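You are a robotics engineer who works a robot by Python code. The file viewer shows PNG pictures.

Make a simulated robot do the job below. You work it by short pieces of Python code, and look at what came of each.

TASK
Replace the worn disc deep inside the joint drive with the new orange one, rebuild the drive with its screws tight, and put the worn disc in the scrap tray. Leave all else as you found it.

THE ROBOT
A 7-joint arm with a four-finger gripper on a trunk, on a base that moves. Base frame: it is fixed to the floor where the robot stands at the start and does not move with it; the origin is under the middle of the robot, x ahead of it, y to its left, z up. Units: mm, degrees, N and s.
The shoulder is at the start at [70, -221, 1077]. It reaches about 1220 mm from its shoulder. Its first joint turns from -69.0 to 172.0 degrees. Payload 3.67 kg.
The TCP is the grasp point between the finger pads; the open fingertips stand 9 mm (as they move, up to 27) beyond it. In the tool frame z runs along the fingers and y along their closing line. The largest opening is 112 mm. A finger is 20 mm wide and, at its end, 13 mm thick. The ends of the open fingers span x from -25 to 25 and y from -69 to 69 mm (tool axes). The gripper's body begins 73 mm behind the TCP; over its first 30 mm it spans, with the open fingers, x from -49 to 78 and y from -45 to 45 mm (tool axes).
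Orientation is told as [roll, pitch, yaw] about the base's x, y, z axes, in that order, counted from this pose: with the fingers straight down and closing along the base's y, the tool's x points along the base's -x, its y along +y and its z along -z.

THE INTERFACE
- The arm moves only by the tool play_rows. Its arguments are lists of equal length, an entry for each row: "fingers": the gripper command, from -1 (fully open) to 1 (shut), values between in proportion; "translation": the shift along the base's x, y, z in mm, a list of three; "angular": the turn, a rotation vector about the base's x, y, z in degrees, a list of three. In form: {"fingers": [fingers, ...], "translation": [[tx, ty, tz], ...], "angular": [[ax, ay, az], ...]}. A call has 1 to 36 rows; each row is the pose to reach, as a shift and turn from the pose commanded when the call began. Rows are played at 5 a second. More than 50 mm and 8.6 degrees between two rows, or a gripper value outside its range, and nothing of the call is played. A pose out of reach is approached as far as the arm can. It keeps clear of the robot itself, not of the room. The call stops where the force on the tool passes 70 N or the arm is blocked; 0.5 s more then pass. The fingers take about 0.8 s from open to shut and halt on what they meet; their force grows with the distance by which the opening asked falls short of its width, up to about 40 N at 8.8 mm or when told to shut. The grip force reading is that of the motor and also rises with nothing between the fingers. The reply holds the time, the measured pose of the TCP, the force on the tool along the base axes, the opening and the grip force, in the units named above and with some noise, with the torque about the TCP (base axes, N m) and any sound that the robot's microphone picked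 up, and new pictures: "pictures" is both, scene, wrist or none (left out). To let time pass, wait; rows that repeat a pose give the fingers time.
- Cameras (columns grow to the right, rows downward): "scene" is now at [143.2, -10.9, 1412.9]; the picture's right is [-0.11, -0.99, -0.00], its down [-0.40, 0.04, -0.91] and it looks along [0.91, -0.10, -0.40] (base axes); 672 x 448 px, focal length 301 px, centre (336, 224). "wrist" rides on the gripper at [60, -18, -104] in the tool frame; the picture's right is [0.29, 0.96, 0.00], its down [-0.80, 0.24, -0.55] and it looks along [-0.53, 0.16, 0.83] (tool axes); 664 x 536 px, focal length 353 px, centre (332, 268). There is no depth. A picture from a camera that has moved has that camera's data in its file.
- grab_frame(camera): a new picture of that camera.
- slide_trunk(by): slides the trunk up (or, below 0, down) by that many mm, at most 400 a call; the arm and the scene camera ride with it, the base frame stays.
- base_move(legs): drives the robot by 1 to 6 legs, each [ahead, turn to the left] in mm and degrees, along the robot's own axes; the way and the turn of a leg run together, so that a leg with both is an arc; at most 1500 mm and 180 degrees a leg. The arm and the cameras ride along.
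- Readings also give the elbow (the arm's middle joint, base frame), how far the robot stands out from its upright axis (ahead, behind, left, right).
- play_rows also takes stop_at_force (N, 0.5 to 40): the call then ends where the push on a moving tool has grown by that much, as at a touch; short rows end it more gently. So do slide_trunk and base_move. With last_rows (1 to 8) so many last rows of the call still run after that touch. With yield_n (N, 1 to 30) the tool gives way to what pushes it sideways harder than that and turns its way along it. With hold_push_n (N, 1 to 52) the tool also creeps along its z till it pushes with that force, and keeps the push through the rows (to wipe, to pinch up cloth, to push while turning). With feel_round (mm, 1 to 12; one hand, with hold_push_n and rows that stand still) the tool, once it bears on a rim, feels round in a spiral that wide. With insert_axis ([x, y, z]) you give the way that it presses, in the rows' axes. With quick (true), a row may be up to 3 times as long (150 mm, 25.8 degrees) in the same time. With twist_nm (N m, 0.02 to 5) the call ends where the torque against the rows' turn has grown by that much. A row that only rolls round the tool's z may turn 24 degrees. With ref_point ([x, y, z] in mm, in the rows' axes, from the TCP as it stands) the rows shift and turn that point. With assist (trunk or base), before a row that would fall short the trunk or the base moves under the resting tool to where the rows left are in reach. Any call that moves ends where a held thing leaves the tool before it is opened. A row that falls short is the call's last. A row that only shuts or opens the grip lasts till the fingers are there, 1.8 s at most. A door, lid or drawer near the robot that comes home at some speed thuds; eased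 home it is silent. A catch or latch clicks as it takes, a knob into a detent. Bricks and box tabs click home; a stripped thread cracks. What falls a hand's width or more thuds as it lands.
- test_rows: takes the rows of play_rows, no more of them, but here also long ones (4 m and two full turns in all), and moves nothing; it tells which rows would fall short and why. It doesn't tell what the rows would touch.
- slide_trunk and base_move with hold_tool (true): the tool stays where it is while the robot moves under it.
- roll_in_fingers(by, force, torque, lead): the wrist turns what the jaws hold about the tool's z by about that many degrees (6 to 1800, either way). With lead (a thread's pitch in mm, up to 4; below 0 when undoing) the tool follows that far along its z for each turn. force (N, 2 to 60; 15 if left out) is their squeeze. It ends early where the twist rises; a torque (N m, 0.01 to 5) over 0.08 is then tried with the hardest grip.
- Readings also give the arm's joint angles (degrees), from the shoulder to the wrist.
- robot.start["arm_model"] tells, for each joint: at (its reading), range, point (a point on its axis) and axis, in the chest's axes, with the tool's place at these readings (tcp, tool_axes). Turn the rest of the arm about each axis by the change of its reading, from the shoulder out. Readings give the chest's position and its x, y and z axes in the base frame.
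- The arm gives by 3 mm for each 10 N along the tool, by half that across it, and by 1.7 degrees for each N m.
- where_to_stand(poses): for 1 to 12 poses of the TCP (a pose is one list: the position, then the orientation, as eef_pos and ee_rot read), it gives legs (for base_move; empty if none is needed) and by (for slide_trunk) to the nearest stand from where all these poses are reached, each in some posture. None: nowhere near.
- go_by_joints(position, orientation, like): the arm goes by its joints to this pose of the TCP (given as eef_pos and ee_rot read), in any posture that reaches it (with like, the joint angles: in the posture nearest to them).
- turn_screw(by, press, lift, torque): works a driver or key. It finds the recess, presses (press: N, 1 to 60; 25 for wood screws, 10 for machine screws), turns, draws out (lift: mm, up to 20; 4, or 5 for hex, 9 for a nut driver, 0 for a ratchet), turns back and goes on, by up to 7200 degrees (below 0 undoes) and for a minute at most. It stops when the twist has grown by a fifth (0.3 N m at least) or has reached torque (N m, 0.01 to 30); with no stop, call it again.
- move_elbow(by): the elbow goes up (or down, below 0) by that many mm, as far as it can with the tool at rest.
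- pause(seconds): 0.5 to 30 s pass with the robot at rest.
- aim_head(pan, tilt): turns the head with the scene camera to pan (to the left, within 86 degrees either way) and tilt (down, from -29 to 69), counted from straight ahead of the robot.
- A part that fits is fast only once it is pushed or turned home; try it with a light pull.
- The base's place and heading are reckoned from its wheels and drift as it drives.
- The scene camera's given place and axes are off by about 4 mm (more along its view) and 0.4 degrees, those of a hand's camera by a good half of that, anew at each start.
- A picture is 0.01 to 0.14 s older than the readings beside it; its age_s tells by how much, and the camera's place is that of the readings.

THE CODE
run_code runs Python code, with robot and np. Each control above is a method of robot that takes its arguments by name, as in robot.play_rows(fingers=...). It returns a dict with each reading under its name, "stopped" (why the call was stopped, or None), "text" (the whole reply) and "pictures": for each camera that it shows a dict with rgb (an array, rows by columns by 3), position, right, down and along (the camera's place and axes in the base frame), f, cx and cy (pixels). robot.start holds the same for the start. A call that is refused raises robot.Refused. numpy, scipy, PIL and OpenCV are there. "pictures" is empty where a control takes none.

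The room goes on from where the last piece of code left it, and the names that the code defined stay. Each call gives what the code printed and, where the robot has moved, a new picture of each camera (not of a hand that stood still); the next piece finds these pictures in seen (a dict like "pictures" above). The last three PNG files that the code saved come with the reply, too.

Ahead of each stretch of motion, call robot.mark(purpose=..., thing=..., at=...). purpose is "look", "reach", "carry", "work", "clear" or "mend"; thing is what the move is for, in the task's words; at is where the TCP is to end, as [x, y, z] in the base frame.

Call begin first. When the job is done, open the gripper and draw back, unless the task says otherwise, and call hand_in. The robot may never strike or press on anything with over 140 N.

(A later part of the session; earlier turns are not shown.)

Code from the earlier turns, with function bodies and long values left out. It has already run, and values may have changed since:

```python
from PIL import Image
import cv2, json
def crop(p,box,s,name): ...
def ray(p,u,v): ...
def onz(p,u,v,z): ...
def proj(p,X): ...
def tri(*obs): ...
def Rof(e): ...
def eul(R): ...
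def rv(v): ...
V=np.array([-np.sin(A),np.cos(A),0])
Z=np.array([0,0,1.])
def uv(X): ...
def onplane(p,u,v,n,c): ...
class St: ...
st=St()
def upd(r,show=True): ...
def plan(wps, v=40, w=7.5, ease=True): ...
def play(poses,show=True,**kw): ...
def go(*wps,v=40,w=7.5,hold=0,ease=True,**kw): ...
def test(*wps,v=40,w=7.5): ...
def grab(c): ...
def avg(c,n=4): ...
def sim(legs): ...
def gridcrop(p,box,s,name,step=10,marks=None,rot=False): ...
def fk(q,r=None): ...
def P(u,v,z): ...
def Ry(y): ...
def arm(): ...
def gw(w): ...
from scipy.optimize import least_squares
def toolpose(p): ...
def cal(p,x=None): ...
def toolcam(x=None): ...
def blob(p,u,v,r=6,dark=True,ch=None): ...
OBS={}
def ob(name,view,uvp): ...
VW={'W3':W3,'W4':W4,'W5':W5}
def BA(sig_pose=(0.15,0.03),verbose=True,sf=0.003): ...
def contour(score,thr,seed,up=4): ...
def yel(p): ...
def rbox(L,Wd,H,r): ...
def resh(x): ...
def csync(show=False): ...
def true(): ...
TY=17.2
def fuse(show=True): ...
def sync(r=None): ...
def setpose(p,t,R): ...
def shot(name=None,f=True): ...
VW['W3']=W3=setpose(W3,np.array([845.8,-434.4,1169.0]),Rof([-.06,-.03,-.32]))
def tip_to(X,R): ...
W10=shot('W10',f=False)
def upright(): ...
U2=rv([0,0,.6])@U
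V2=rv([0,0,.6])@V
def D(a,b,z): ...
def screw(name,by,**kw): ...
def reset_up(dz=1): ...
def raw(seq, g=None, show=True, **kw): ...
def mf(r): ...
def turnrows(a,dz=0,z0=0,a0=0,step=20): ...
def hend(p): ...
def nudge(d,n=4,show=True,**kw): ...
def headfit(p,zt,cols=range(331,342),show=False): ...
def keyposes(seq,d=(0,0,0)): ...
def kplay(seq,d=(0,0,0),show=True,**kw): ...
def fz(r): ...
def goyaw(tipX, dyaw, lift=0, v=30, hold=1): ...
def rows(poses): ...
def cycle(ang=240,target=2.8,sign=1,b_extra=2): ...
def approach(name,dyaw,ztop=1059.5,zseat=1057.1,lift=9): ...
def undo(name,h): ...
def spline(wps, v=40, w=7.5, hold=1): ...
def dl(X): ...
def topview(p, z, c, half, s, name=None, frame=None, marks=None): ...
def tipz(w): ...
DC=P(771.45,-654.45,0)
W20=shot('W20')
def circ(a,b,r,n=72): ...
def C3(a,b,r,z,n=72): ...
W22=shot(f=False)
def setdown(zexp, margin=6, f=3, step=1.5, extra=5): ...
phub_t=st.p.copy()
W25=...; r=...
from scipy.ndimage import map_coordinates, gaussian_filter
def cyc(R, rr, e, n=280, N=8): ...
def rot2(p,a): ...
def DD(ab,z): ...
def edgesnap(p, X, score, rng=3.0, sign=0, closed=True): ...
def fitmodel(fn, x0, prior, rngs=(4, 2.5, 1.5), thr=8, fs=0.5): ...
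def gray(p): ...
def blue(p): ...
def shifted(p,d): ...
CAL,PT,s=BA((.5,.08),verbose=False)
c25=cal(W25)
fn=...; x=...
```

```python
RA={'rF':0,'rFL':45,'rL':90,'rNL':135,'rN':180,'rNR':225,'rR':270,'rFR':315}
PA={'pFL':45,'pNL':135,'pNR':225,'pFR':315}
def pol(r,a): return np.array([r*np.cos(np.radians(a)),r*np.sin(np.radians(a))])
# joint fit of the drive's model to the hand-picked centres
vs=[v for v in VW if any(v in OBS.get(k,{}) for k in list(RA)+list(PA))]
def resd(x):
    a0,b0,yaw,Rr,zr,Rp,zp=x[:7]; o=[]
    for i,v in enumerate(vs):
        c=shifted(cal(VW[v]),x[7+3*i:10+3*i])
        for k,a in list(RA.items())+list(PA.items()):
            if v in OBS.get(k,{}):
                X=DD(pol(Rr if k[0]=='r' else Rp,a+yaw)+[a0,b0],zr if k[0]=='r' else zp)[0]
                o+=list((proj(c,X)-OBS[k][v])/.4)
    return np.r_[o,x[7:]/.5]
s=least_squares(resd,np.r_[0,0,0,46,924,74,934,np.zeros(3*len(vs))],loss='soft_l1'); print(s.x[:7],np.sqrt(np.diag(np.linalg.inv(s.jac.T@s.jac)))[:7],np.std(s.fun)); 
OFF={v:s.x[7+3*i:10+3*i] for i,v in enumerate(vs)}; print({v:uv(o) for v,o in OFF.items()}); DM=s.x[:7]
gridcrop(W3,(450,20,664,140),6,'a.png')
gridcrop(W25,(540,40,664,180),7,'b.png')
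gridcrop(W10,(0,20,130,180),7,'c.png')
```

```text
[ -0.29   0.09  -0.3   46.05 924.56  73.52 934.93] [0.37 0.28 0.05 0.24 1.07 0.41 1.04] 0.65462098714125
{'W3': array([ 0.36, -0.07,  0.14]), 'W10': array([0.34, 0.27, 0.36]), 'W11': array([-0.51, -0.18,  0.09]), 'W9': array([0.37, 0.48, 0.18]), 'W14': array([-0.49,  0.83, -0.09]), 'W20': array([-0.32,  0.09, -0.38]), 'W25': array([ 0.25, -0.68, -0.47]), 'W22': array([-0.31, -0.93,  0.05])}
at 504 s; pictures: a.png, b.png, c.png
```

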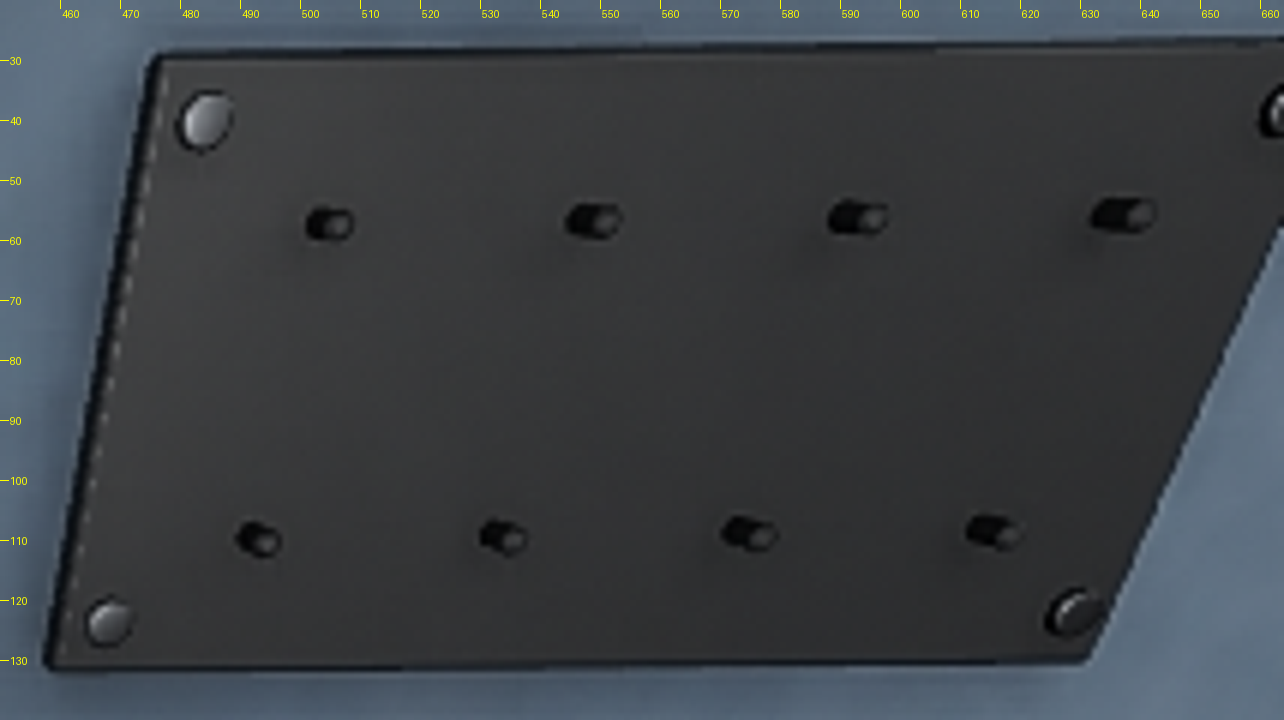

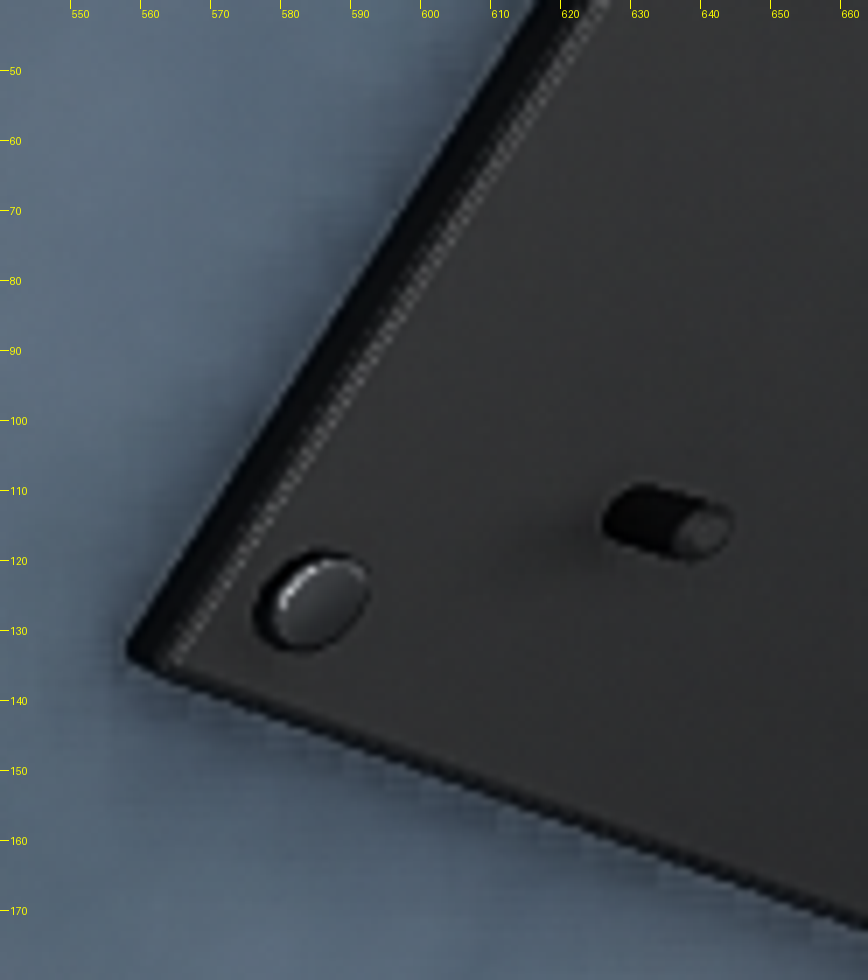

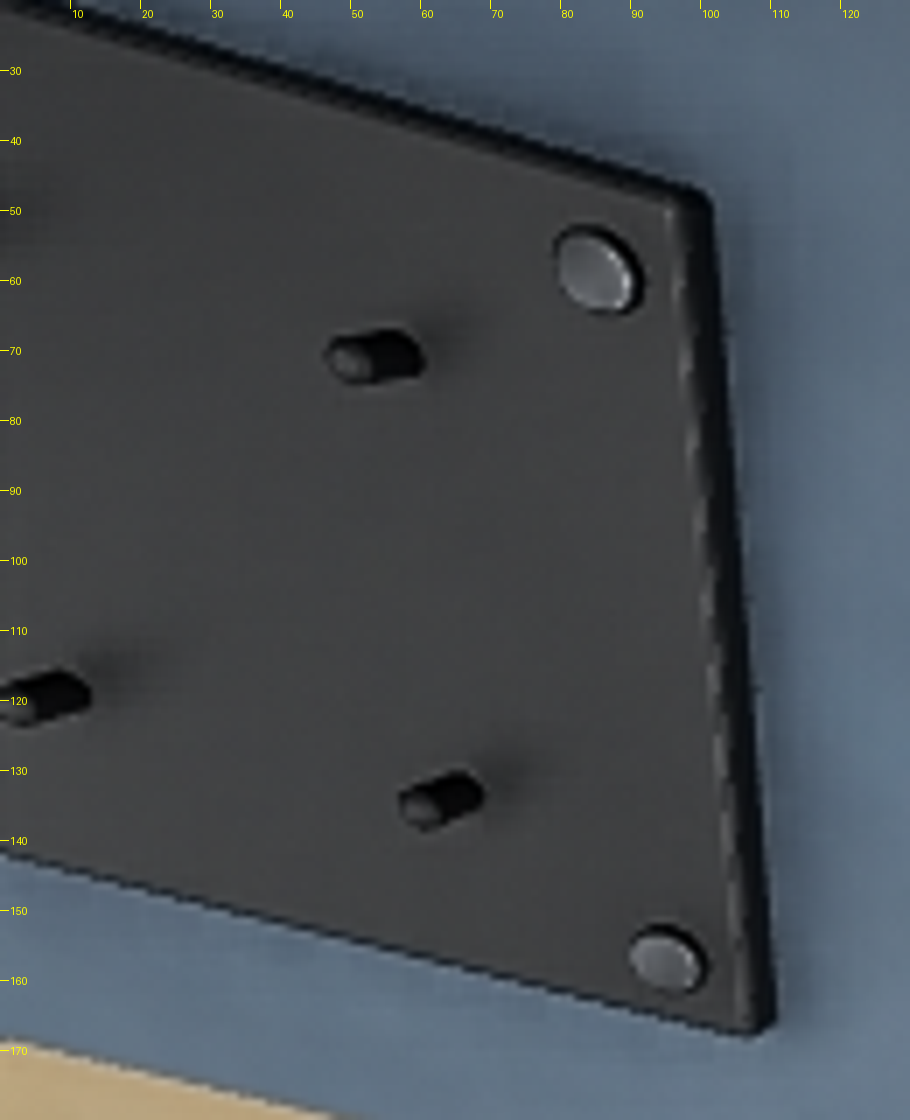

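```python
DC=DD(DM[:2],0)[0]; U2=rv([0,0,DM[2]])@U2; V2=rv([0,0,DM[2]])@V2; TY=17.2+DM[2]; ZR=924.5; ZP=934.9
def cv(v): return shifted(cal(VW[v]),OFF.get(v,np.zeros(3)))
PG1,e=tri((cv('W3'),494.3,110.3),(cv('W25'),640.7,116),(cv('W10'),50,71.2)); print(uv(PG1),e)
PG0,e=tri((cv('W3'),506,57.3),(cv('W10'),60,135.2)); print(uv(PG0),e)
PG2=PG1+onz(cv('W3'),535.2,109.8,PG1[2])-onz(cv('W3'),494.3,110.3,PG1[2]); print(uv(PG2))
print('peg base',uv(onplane(cv('W25'),631.5,114,V,PG1@V)))
c25=cv('W25')
def fn(x): return [(c25,DD(rot2(cyc(46,x[4],3),x[2])+x[:2],x[3]),blue(W25),-1,None)]
BL=fitmodel(fn,[0,3,-90,922,7.3],[5,5,9,2,1]); print('blue',BL,fitmodel.info)
def fn(x): return [(c25,DD(circ(*pol(46,RA[k]),x[0],40),ZR),gray(W25),-1,None) for k in('rN','rNL','rNR')]
print('roller r',fitmodel(fn,[6.7],[1],rngs=(2,1.5)))
def fn(x): return [(c25,DD(circ(*pol(73.5,PA[k]),x[0],40),ZP),gray(W25),-1,None) for k in('pNL','pNR')]
print('post r',fitmodel(fn,[7],[1],rngs=(2,1.5)))
ol=rot2(cyc(46,7.3,3,2000),BL[2])+BL[:2]
for sg in(1,-1):
    m=(np.abs(ol[:,1])>5)&(np.abs(ol[:,1])<25); i=np.argmax(sg*ol[m,0]); print(sg,ol[m][i])
im=topview(c25,922,DC,62,8,marks=[ol[::10]]+[circ(*pol(46,a),6.7,24) for a in RA.values()]); Image.fromarray(im).save('a.png')
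```

```text
[ 695.01 -482.4   854.88] [0.57 0.28 0.31]
[ 644.95 -482.98  854.68] [0.62 0.62]
[ 694.58 -437.84  854.88]
peg base [ 695.44 -482.4   847.53]
blue [  0.61   2.71 -90.15 922.14   7.52] (285, 0.13550153451454966)
roller r [6.58]
post r [6.71]
1 [41.62  9.03]
-1 [-40.36   9.11]
at 504 s; pictures: a.png
```

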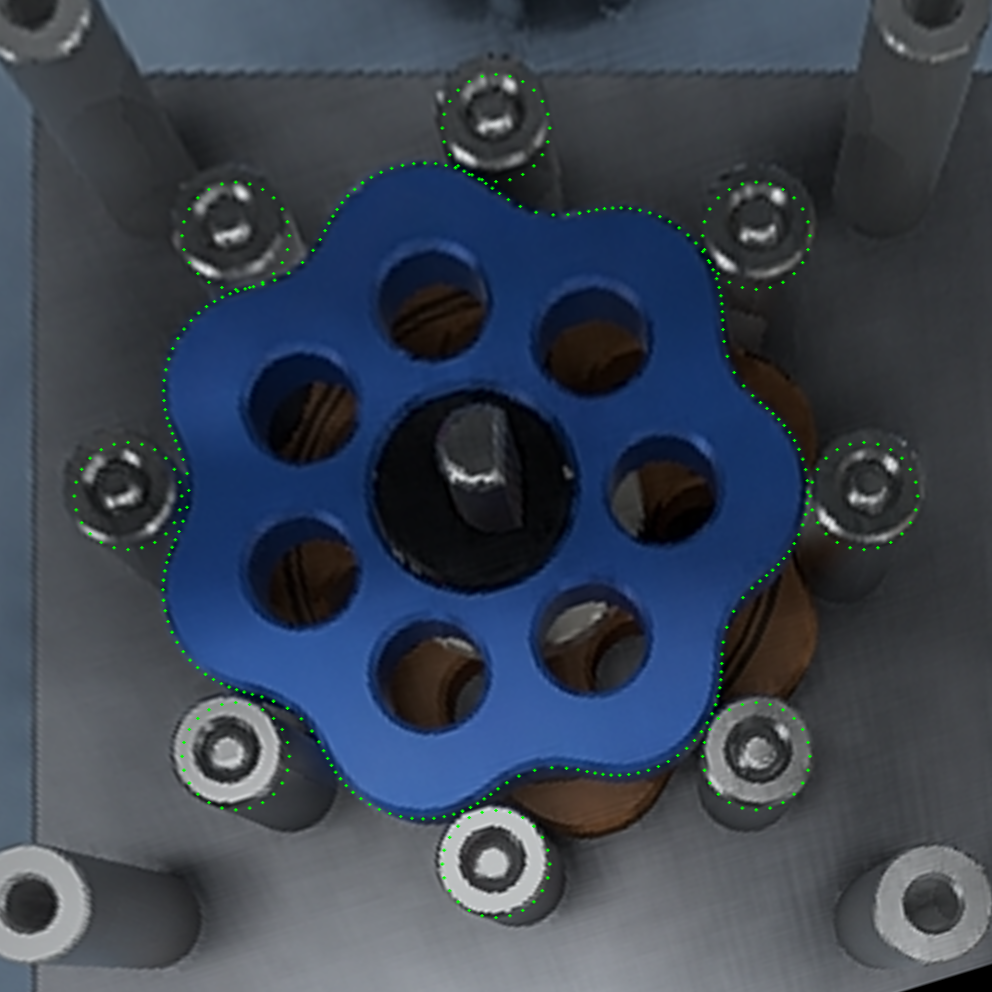

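```python
def fmask(w,grow=0):
    tc=toolcam(); m=np.zeros((536,664),np.uint8); tz=tipz(w)
    for sx in(1,-1):
        for sy in(1,-1):
            xs=(sx*4.5,sx*25.7)
            def hull(pts): 
                q=proj(tc,np.array([[x,sy*y,z] for x in xs for y,z in pts])); cv2.fillConvexPoly(m,cv2.convexHull(q.astype(np.float32))[:,0].round().astype(np.int32),1)
            hull([(w/2-.8,tz+.7),(w/2+14.5,tz+.7),(w/2-.3,tz-47),(w/2+20,tz-47)])
            kn=[(w/2+14+12*np.cos(a),tz-54+12*np.sin(a)) for a in np.linspace(0,6.28,12)]
            hull(kn+[(w/2+1,tz-50),(18,-72),(45,-72)])
    cv2.fillPoly(m,[np.array([[0,440],[90,372],[130,330],[180,316],[225,330],[250,370],[510,415],[545,393],[600,400],[664,480],[664,536],[0,536]])],1)
    return cv2.dilate(m,np.ones((3+2*grow,3+2*grow),np.uint8))>0
def vis(p,X,m):
    q=proj(p,X); i=np.clip(q[:,1].astype(int),0,535); j=np.clip(q[:,0].astype(int),0,663)
    return ~m[i,j]&(q[:,0]>3)&(q[:,0]<660)&(q[:,1]>3)&(q[:,1]<532)
GONE=set()
def feats():
    F=[(DD(circ(*pol(46,a),6.6,36),ZR),-1) for k,a in RA.items() if k not in GONE]
    F+=[(DD(circ(*pol(73.52,a),6.75,36),ZP),-1) for k,a in PA.items()]+[(DD(circ(*pol(73.52,a),3.3,24),ZP),1) for k,a in PA.items()]
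    return F
def loc(p,extra=None,name=None,zs=.6,apply=False,F=None):
    # where the camera really is, relative to the drive
    c=cal(p); m=fmask(p['w'],1)
    if extra is not None: m=m|extra
    g=gray(p); F=F or feats(); Ms=[vis(c,X,m) for X,sg in F]
    def cam(x):
        q=shifted(c,x[:3]); Dr=rv([0,0,x[3]]); q['position']=c['t']+x[:3]+Dr@(c['position']-c['t'])
        for k in('right','down','along'): q[k]=Dr@c[k]
        q['t']=c['t']+x[:3]; q['R']=Dr@c['R']; return q
    def fn(x): q=cam(x); return [(q,X,g,sg,mm) for (X,sg),mm in zip(F,Ms) if mm.sum()>3]
    x=fitmodel(fn,[0,0,0,0],[1.5,1.5,zs,.15],rngs=(3.5,2,1.5),thr=10); q=cam(x)
    print('loc offset',uv(x[:3]),'yaw %.2f'%x[3],fitmodel.info,'tcp in drive',dl(q['t']))
    if name:
        im=p['rgb'].copy(); im[m]=(im[m]*.6+np.array([60,0,0])).astype(np.uint8)
        gridcrop(im,(170,0,540,340),3.6,name,20,marks=[proj(q,X) for X,sg in F])
    if apply: st.p=st.p+x[:3]*[1,1,.5]; st.R=rv([0,0,x[3]*.7])@st.R; st.var=.05
    return q
loc(W25); loc(W20); loc(W22)
XF=21.6
robot.mark(purpose='reach',thing='far roller',at=D(46+XF,0,938.5).tolist())
r=play(spline([(D(46+XF,0,963),Ry(TY),gw(22))],v=16,hold=2)); 
W26=shot('W26'); c=loc(W26,name='a.png')
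```

```text
loc offset [ 0.1  -0.77 -0.34] yaw 0.01 (403, 0.44697527673346504) tcp in drive [  0.5   -1.   983.94]
loc offset [-0.42 -0.01 -0.23] yaw -0.03 (374, 0.3780352305174194) tcp in drive [   0.75    0.25 1003.71]
loc offset [-0.63 -1.01  0.33] yaw 0.00 (262, 0.2743460296431698) tcp in drive [   0.16   -0.89 1015.63]
t 505.2 pos [989.9, -388.7, 962.4] rot [0.1, 0.2, 17.0] F [-0.7, -0.4, -0.6] M [-0.03, -0.01, 0.03] w 21.6 gf 0.1 stop None
    mean force: [0.85, 0.08, 0.16] | joints allow a turn about the tool's z of: [110.0, -230.0]
  innov [-1.16 -1.3  -0.6 ] [-0.91 -0.87 -0.34] [0.01 0.24 0.12] -> est [ 838.35 -654.44  962.81] [ 0.03  0.07 16.94]
loc offset [-0.21 -0.5   0.01] yaw 0.01 (262, 0.4673801436783206) tcp in drive [ 66.98  -0.93 962.83]
at 505 s; pictures: scene, wrist, a.png
```

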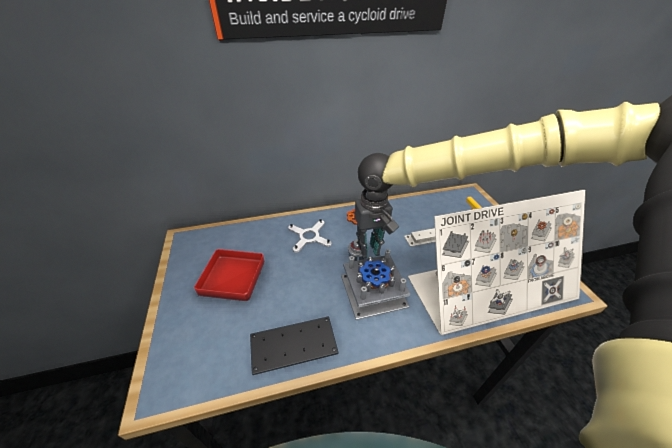

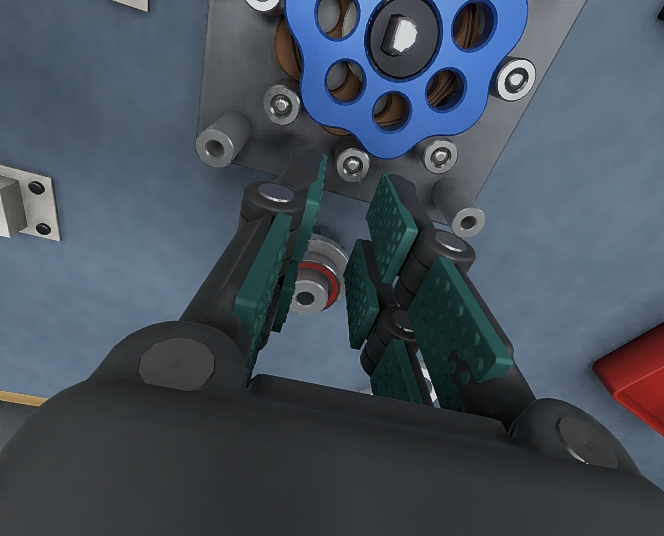

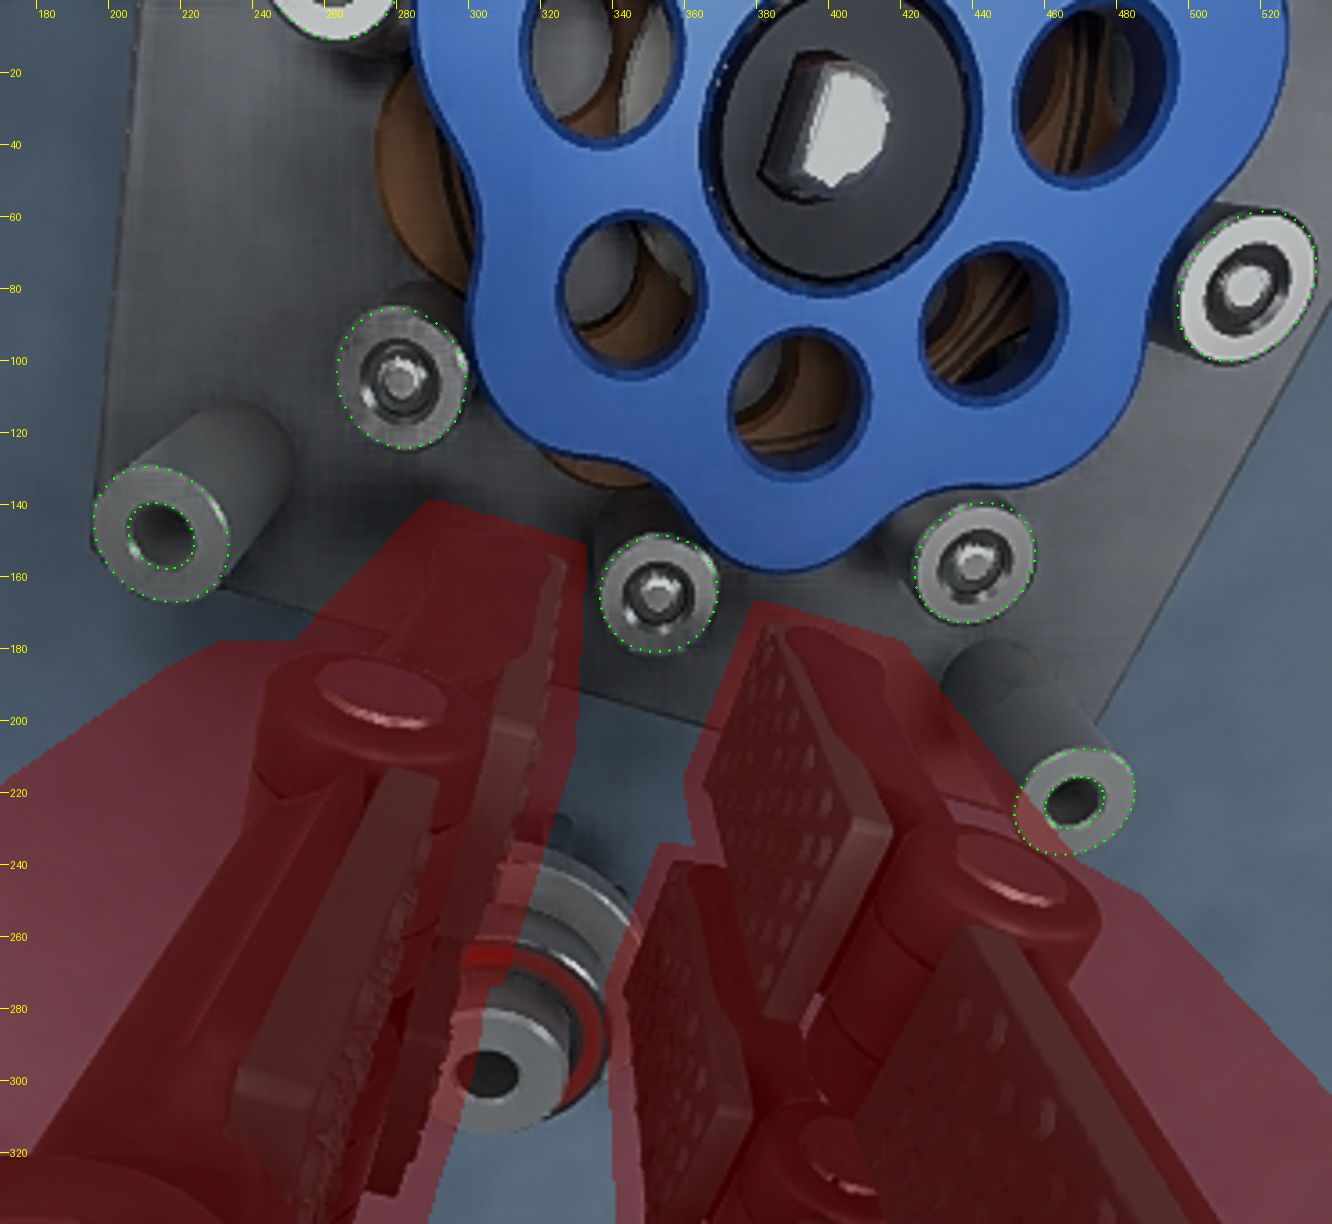

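```python
c26=loc(W26,apply=True); c25=loc(W25)
m26=fmask(21.6)
def fn(x):
    X=DD(rot2(cyc(46,x[4],3),x[2])+x[:2],x[3]); return [(c25,X,blue(W25),-1,None),(c26,X,blue(W26),-1,None)]
BL=fitmodel(fn,[0,3,-90,922,7.3],[5,5,9,2,1]); print('blue',BL,fitmodel.info)
ol=rot2(cyc(46,BL[4],3,2000),BL[2])+BL[:2]; print(ol[:,0].max(),ol[:,0].min())
def line(p1,n,R=None,g=None,p0=None):
    p0=st.p.copy() if p0 is None else p0; return [(p0+(p1-p0)*(i+1)/n,st.R if R is None else R,st.g if g is None else g) for i in range(n)]
pa=D(46+XF,0,957); pb=D(46+XF,0,939)
r=play(line(pa,2,Ry(TY))+line(pb,6,Ry(TY),p0=pa),stop_at_force=3)
if not r['stopped']:
    W27a=shot(f=False)
    r=play([(st.p.copy(),st.R,1.)]); W27=shot(f=False); prF=st.p.copy()
    gridcrop(W27,(270,100,450,280),6,'a.png',20)
```

```text
loc offset [-0.21 -0.5   0.01] yaw 0.01 (262, 0.4673801436783206) tcp in drive [ 66.98  -0.93 962.83]
loc offset [ 0.1  -0.77 -0.34] yaw 0.01 (403, 0.44697527673346504) tcp in drive [  0.5   -1.   983.94]
blue [  0.01   2.44 -90.02 923.39   7.81] (446, 0.1813930749855926)
40.49521016848353 -40.46506636371369
t 507.5 pos [991.3, -385.4, 938.6] rot [0.1, 0.1, 17.0] F [0.2, 0.7, -0.5] M [-0.02, -0.03, -0.02] w 21.6 gf 0.0 stop None
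    joints allow a turn about the tool's z of: [110.0, -230.0]
t 508.0 pos [991.5, -385.8, 938.2] rot [0.0, -0.3, 17.0] F [-0.2, 0.3, -0.2] M [-0.02, 0.03, 0.01] w 14.2 gf 40.0 stop None
    mean force: [0.16, -0.15, 0.19] | joints allow a turn about the tool's z of: [110.0, -230.0]
at 508 s; pictures: scene, wrist, a.png
```

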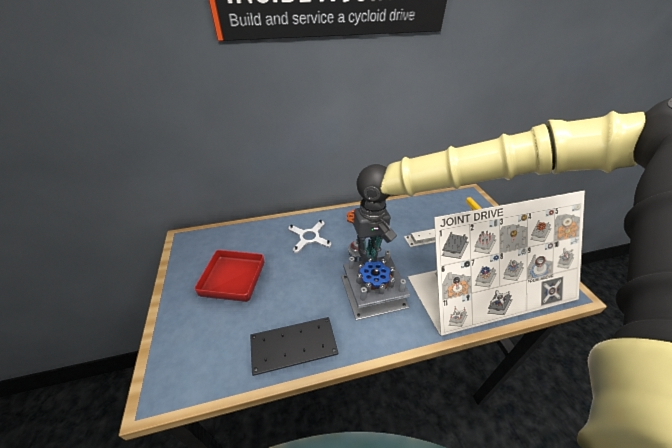

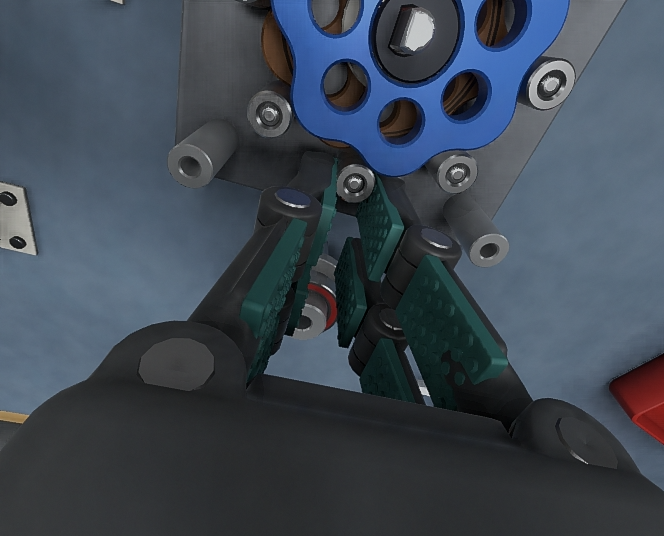

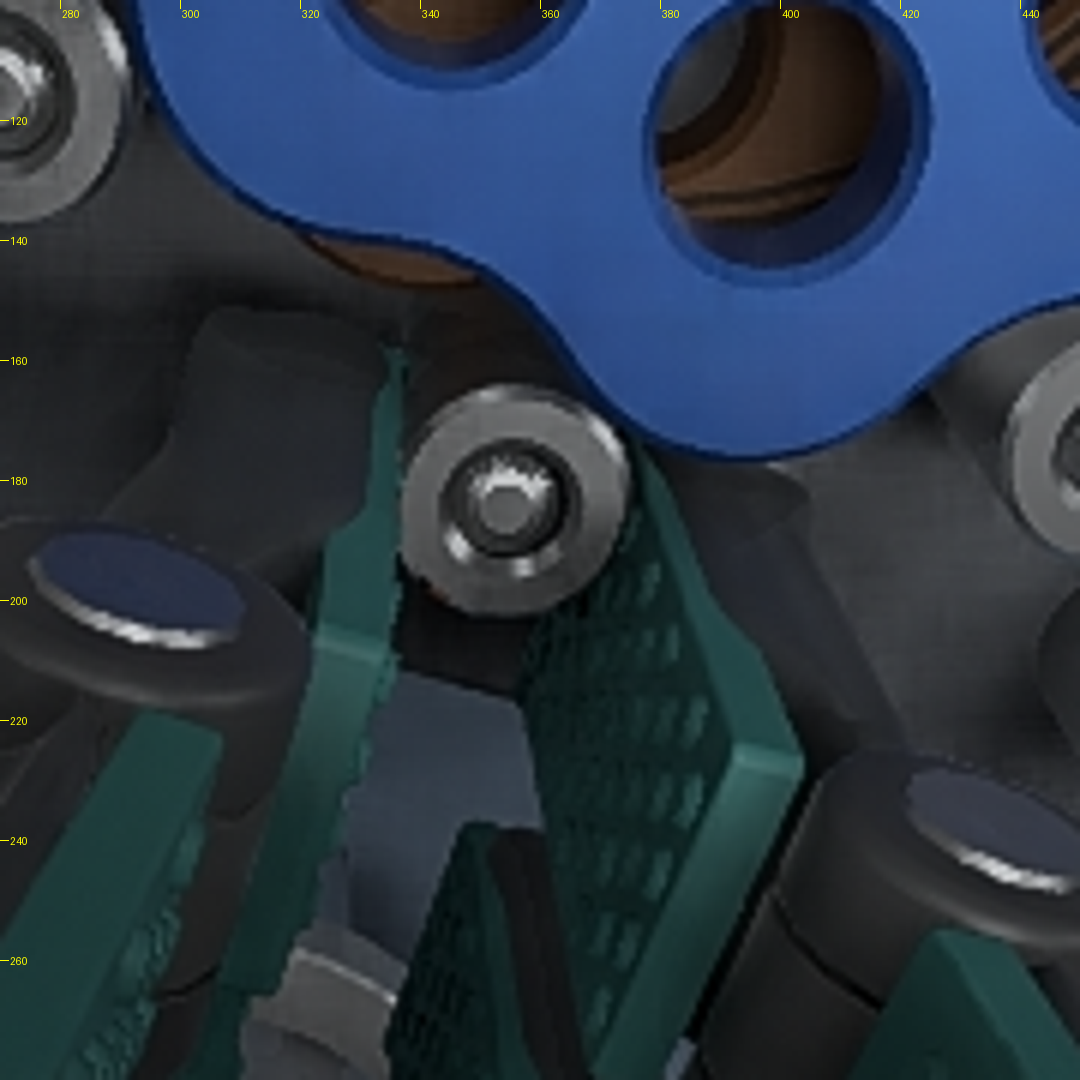

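```python
c27=loc(W27,F=[f for i,f in enumerate(feats()) if i!=0])
tc=toolcam()
def held_circle(p,x0,r,z,sg=-1,prior=(2,2),score=None,mask=None,rngs=(3,2,1.5),thr=8):
    tc=toolcam(); g=gray(p) if score is None else score
    def fn(x):
        X=np.c_[circ(x[0],x[1],r,48),np.full(48,z)]; return [(tc,X,g,sg,None if mask is None else vis(tc,X,mask))]
    return fitmodel(fn,x0,prior,rngs=rngs,thr=thr)
zt=c27['t'][2]-ZR; h0=held_circle(W27,[XF,0],6.6,zt); print('roller in tool',h0,zt)
robot.mark(purpose='carry',thing='far roller, to a peg',at=(PG1*[1,1,0]+U2*XF+Z*889).tolist())
r=play([(prF+Z*z,st.R,1) for z in (1.5,4,8,14,21,28,35)],stop_at_force=8)
if not r['stopped']:
    tgt=PG1*[1,1,0]-st.R@np.r_[h0,0]*[1,1,0]
    r=play(spline([(st.p+Z*14,None,1),(P(790,-570,992),None,1),(P(725,-492,950),None,1),(tgt+Z*906,None,1)],v=[14,30,30,18],hold=2)); arm()
    W28=shot('W28'); h1=held_circle(W28,h0,6.6,zt); print(h1)
    gridcrop(W28,(250,20,550,260),4.5,'a.png',20,marks=[proj(cal(W28),PG1),proj(cal(W28),PG2),proj(cal(W28),PG0)])
```

```text
loc offset [ 0.42  0.04 -0.46] yaw 0.14 (194, 0.5606669348146216) tcp in drive [ 68.02   0.03 938.54]
roller in tool [21.67  0.3 ] 14.04313822723725
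t 510.2 pos [989.4, -387.1, 972.8] rot [0.0, -0.3, 17.0] F [-0.9, 0.8, 0.0] M [-0.02, 0.0, 0.01] w 14.2 gf 39.5 stop None
    joints allow a turn about the tool's z of: [110.0, -230.0]
t 513.2 pos [825.3, -256.3, 906.0] rot [0.0, 0.0, 16.9] F [0.2, 0.9, 0.8] M [0.05, -0.02, -0.03] w 14.2 gf 40.2 stop None
    mean force: [0.14, -0.01, 0.01] | joints allow a turn about the tool's z of: [80.0, -260.0]
q [109.0, 34.1, 53.7, 127.1, -92.2, -60.6, 88.1] elbow [ 669.12 -895.73 1365.36] wrist [ 716.96 -479.56 1128.06] forearm-card 180 tcp uv [ 717.68 -481.4   906.  ]
  innov [ 1.    1.18 -0.  ] [ 1.28 -0.4   0.09] [-0.04  0.03  0.03] -> est [ 717.19 -482.4   906.02] [-0.01  0.02 16.91]
[21.61  0.13]
at 513 s; pictures: scene, wrist, a.png
```

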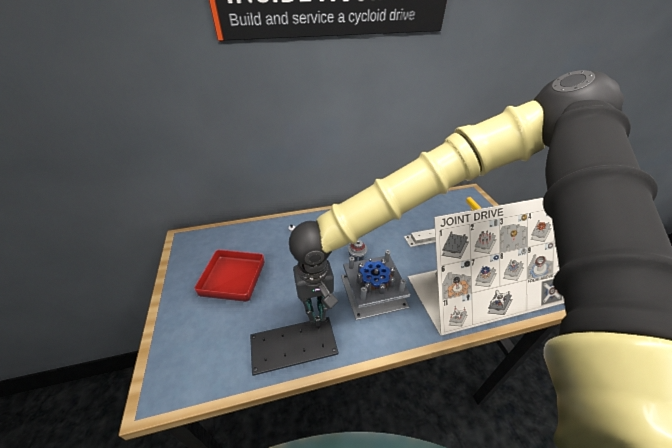

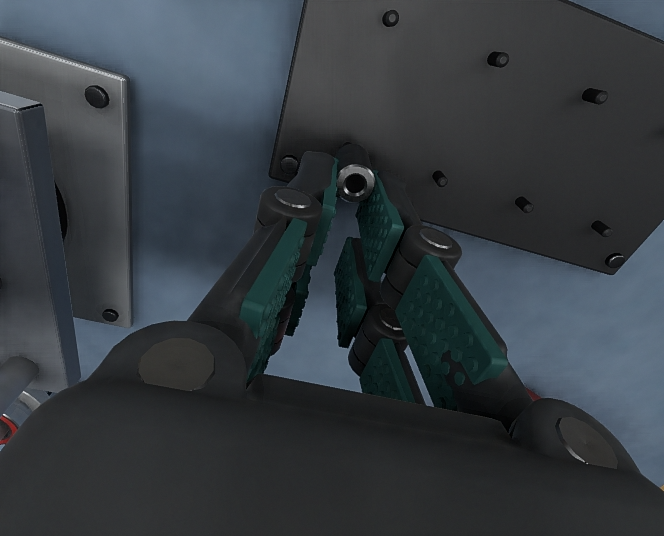

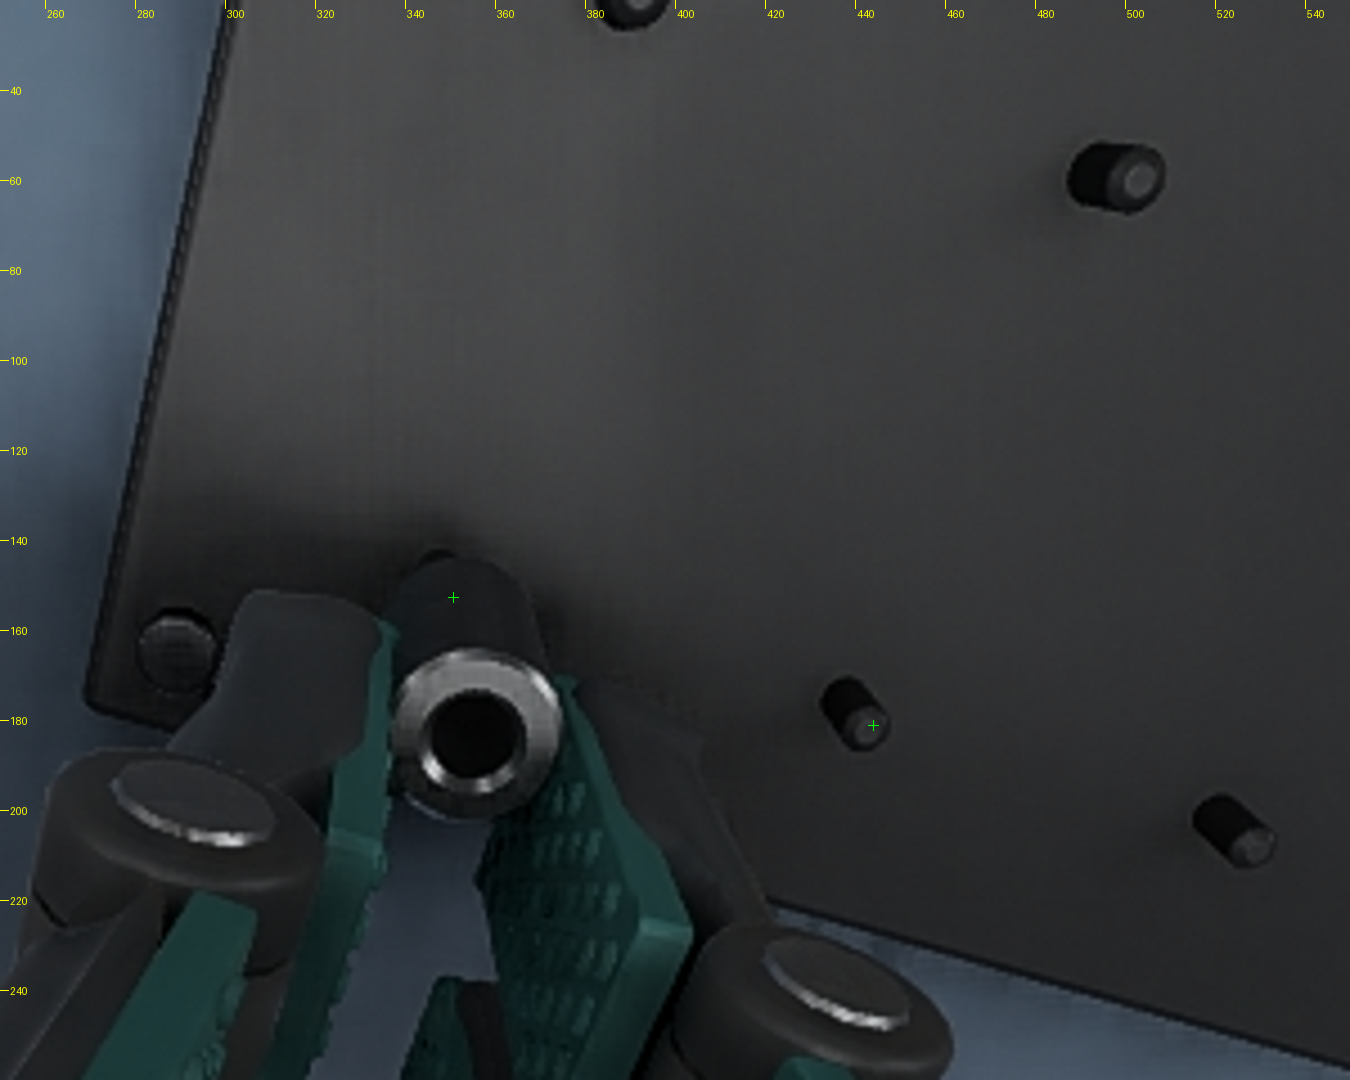

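```python
c28=cal(W28); zp=854.9
pg={k:onz(c28,*blob(W28,*a,4,dark=False),zp) for k,a in dict(f2=(442.7,181.8),f3=(528.5,208),f4=(605.5,232.5),n1=(391.5,19),n2=(503,59.5),n3=(601.5,97)).items()}
for k in pg: print(k,uv(pg[k]))
f1=(2*pg['f2']-pg['f3']+pg['f2']+pg['n1']-pg['n2'])/2; print('f1',uv(f1))
PG1,PG2=f1,pg['f2']
tgt=PG1*[1,1,0]-st.R@np.r_[h1,0]*[1,1,0]; print(uv(tgt-st.p))
r=play(line(tgt+Z*899,3),show=False)
r=setdown(888,f=4,extra=3); ppeg1=st.p.copy()
W29=shot(f=False); print(held_circle(W29,h0,6.6,zt)); gridcrop(W29,(270,100,450,280),6,'a.png',20)
```

```text
f2 [ 695.09 -438.17  854.9 ]
f3 [ 694.66 -393.52  854.9 ]
f4 [ 694.12 -349.12  854.9 ]
n1 [ 645.63 -483.59  854.9 ]
n2 [ 645.32 -438.44  854.9 ]
n3 [ 644.89 -393.2   854.9 ]
f1 [ 695.45 -483.06  854.9 ]
[  -0.13   -0.67 -906.02]
NO TOUCH [ 717.06 -483.07  885.5 ] F [0.2, 0.4, 1.3] w 14.2 
[21.51  0.18]
at 516 s; pictures: scene, wrist, a.png
```

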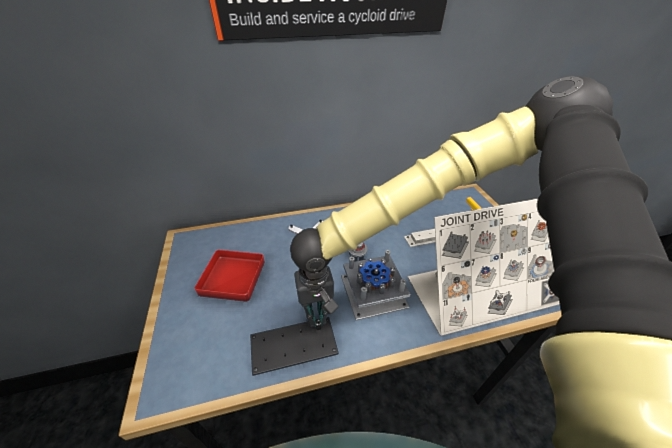

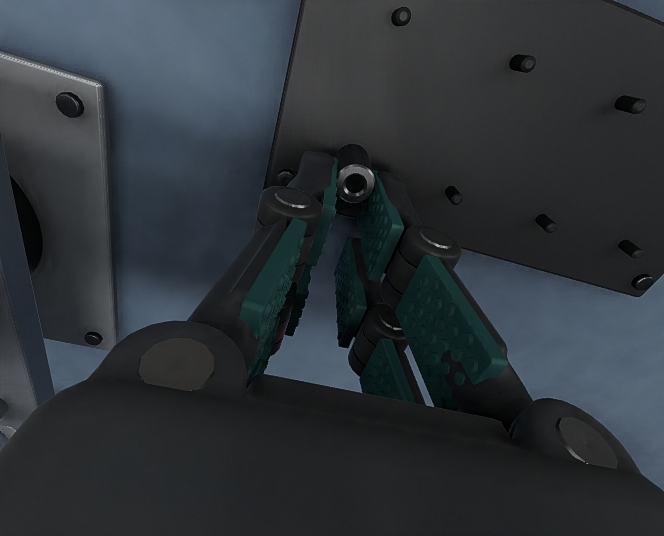

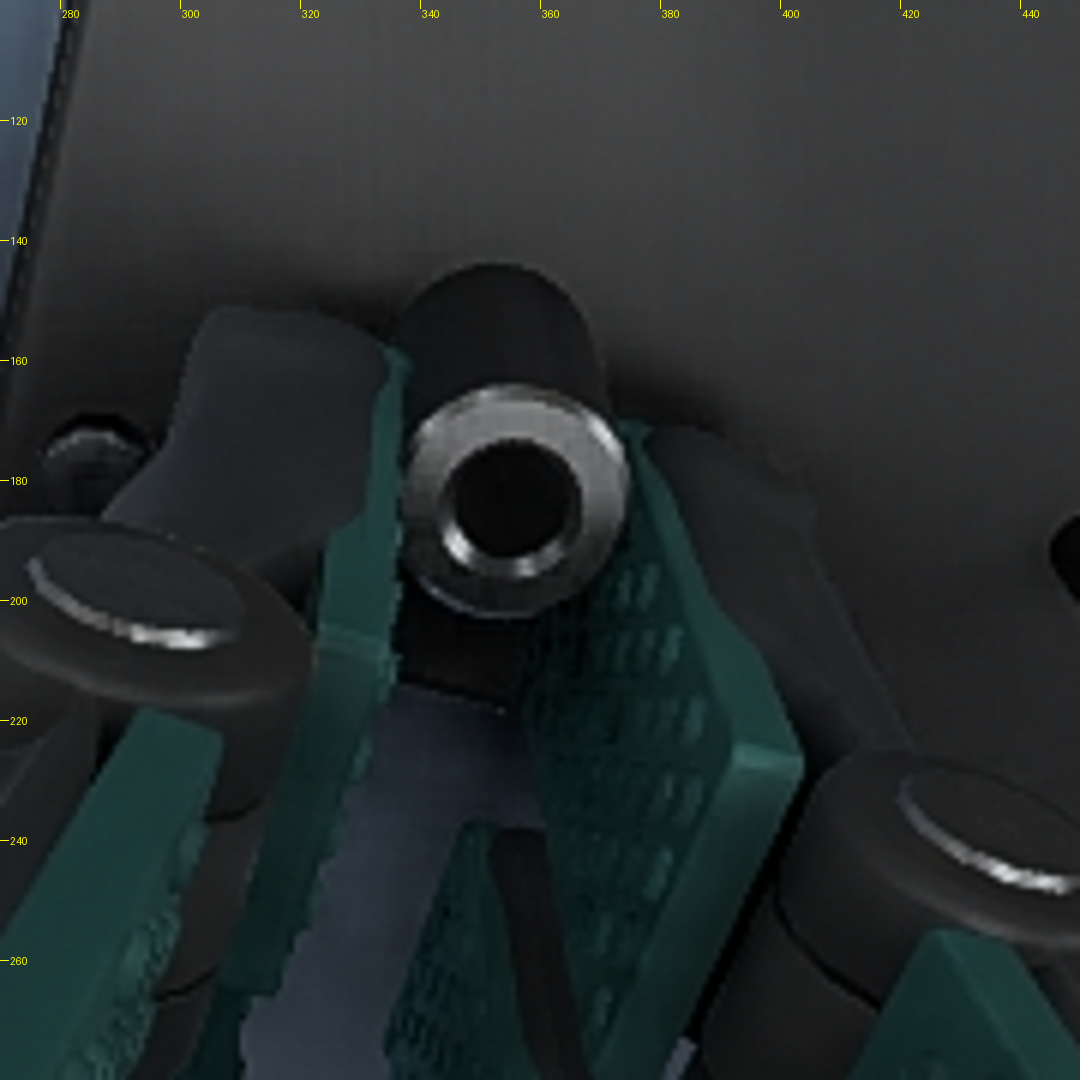

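```python
robot.mark(purpose='clear',thing='far roller',at=(st.p+Z*30).tolist())
r=play([(st.p.copy(),st.R,gw(22))],show=False)
XN=-20.8
robot.mark(purpose='reach',thing='near roller',at=D(-46+XN,0,939).tolist())
r=play(spline([(st.p+Z*28,None,None),(P(708,-520,965),None,None),(P(704,-610,978),None,None),(D(-46+XN,0,965),Ry(TY),None)],v=[14,28,30,18],hold=2)); arm()
GONE={'rF'}
W30=shot('W30'); c=loc(W30,name='a.png',apply=True)
```

```text
t 519.3 pos [862.3, -425.9, 964.2] rot [0.0, -0.1, 16.9] F [0.7, 0.0, 0.2] M [-0.04, 0.01, -0.03] w 21.9 gf 0.0 stop None
    mean force: [0.26, -0.23, 0.1] | joints allow a turn about the tool's z of: [100.0, -240.0]
q [119.9, 58.1, 47.8, 133.0, -89.5, -67.8, 68.7] elbow [  509.43 -1055.65  1367.06] wrist [ 703.35 -653.51 1186.81] forearm-card 149 tcp uv [ 704.69 -654.5   964.2 ]
  innov [ 0.33  0.22 -0.8 ] [ 0.67 -0.05 -0.48] [ 0.04 -0.04  0.03] -> est [ 704.6  -654.68  964.69] [ 0.01 -0.02 16.92]
loc offset [-1.25 -0.87  2.14] yaw 0.10 (41, 0.32669342478441593) tcp in drive [-67.82  -0.83 966.83]
at 519 s; pictures: scene, wrist, a.png
```

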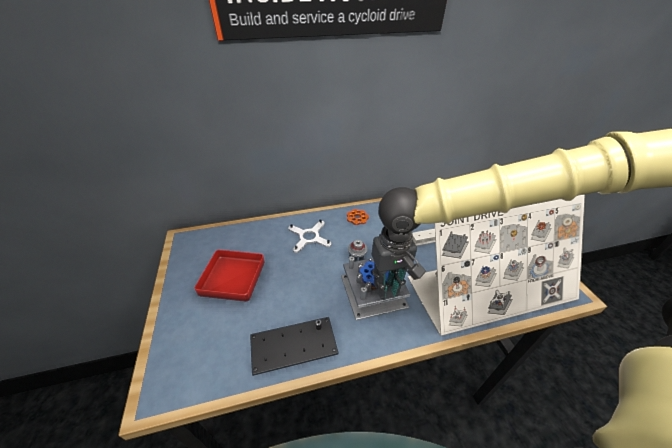

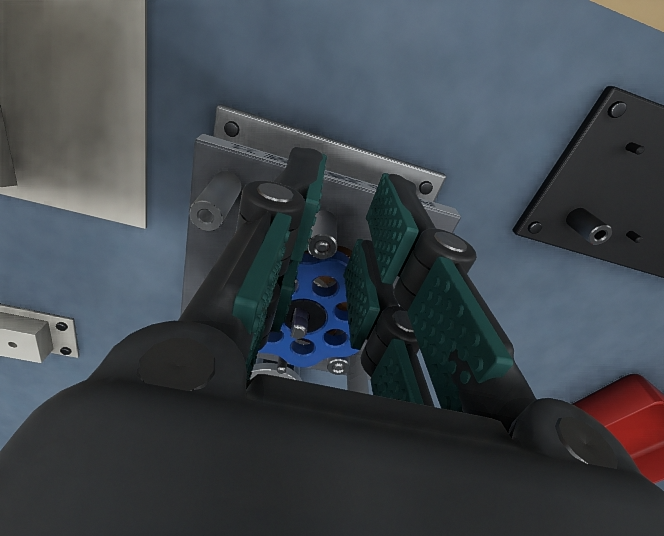

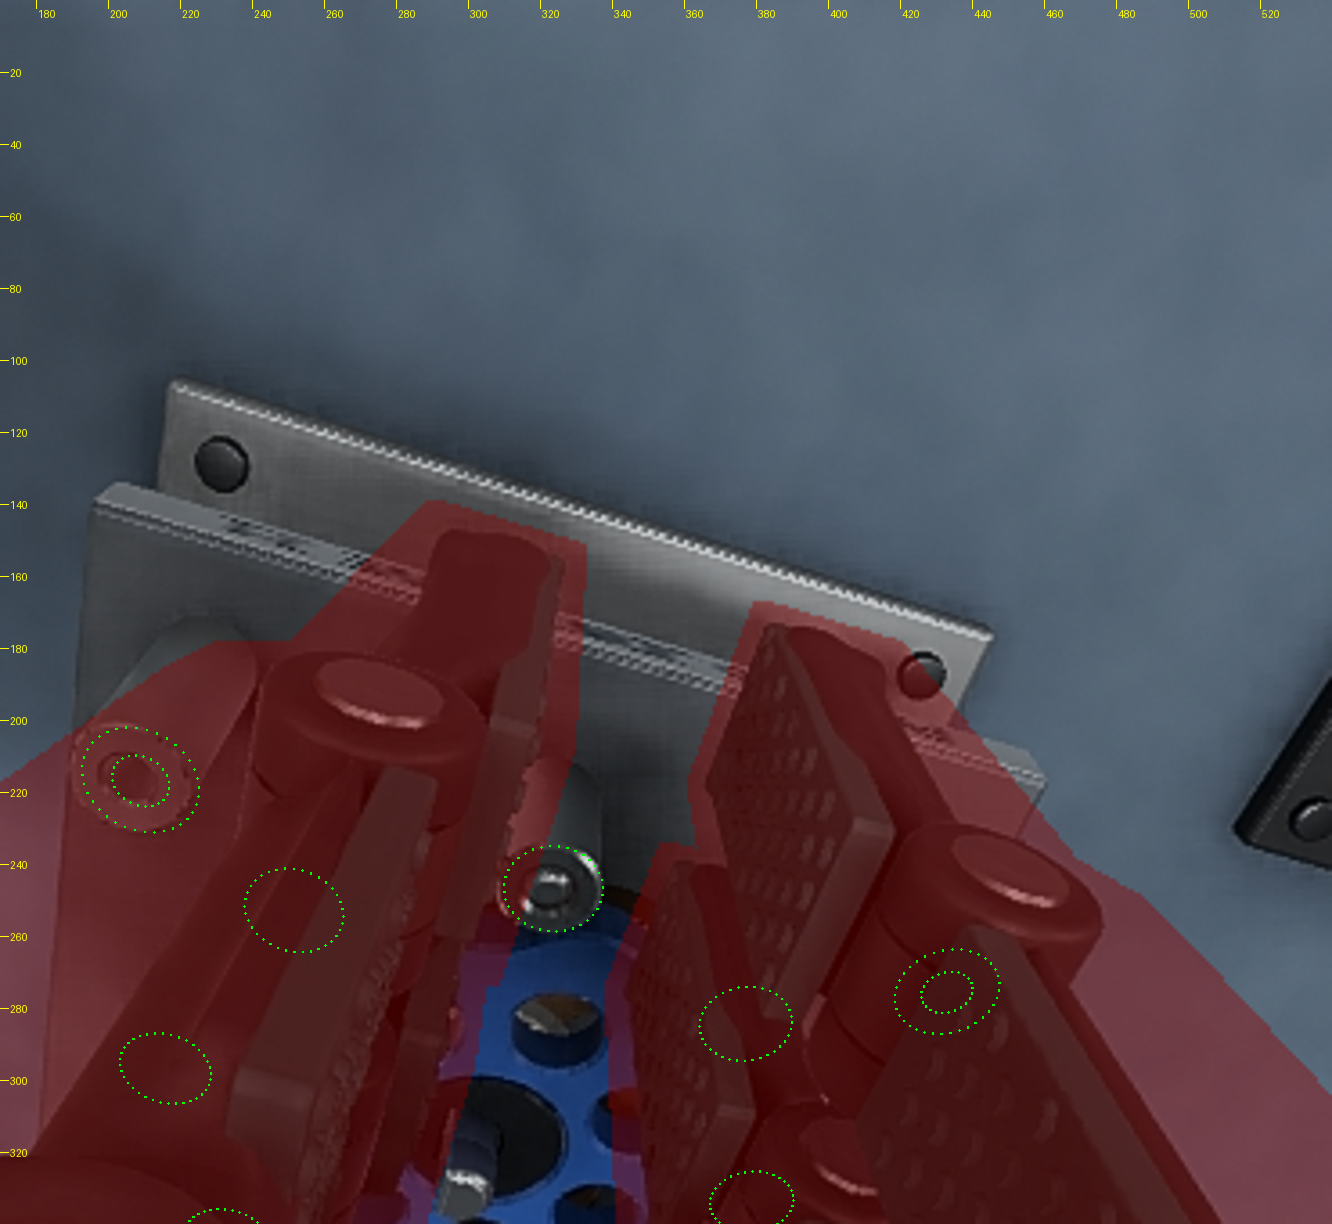

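```python
st.p,st.R=toolpose(W30); 
def locpts(p,prs,zs=.5):
    c=cal(p)
    s=least_squares(lambda x:np.r_[np.concatenate([(proj(shifted(c,x),X)-a)/.4 for X,a in prs]),x/[1.5,1.5,zs]],np.zeros(3),loss='soft_l1')
    print('offset',uv(s.x),'res',s.fun[:-3]*.4,'tcp in drive',dl(c['t']+s.x)); return s.x
o=locpts(W30,[(DD(pol(73.52,225),ZP)[0],(206.9,215.4)),(DD(pol(46,180),ZR)[0],(322.4,246.7)),(DD(pol(46,45),ZR)[0],(337.5,366.5))])
st.p=st.p+o*[1,1,.5]
pa=D(-46+XN,0,957); pb=D(-46+XN,0,939)
r=play(line(pa,2,Ry(TY))+line(pb,6,Ry(TY),p0=pa),stop_at_force=3)
if not r['stopped']:
    W31a=shot(f=False)
    r=play([(st.p.copy(),st.R,1.)]); W31=shot(f=False); prN=st.p.copy()
    Image.fromarray(np.hstack([np.array(gridcrop(w,(270,200,390,350),6,'a.png',20)) for w in (W31a,W31)])).save('a.png')
```

```text
offset [-0.17  0.06  0.69] res [-0.74  0.49  0.12 -0.37  1.01 -0.02] tcp in drive [-66.73   0.1  965.39]
t 521.4 pos [861.9, -426.0, 938.9] rot [0.0, -0.1, 16.9] F [0.5, 0.0, -0.8] M [0.05, 0.0, 0.02] w 21.9 gf 0.2 stop None
    joints allow a turn about the tool's z of: [100.0, -240.0]
t 522.1 pos [861.4, -425.8, 938.2] rot [0.0, -0.1, 16.9] F [0.8, -1.1, 0.4] M [-0.05, 0.01, -0.02] w 14.1 gf 39.7 stop None
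    mean force: [-0.15, 0.23, 0.13] | joints allow a turn about the tool's z of: [100.0, -240.0]
at 522 s; pictures: scene, wrist, a.png
```

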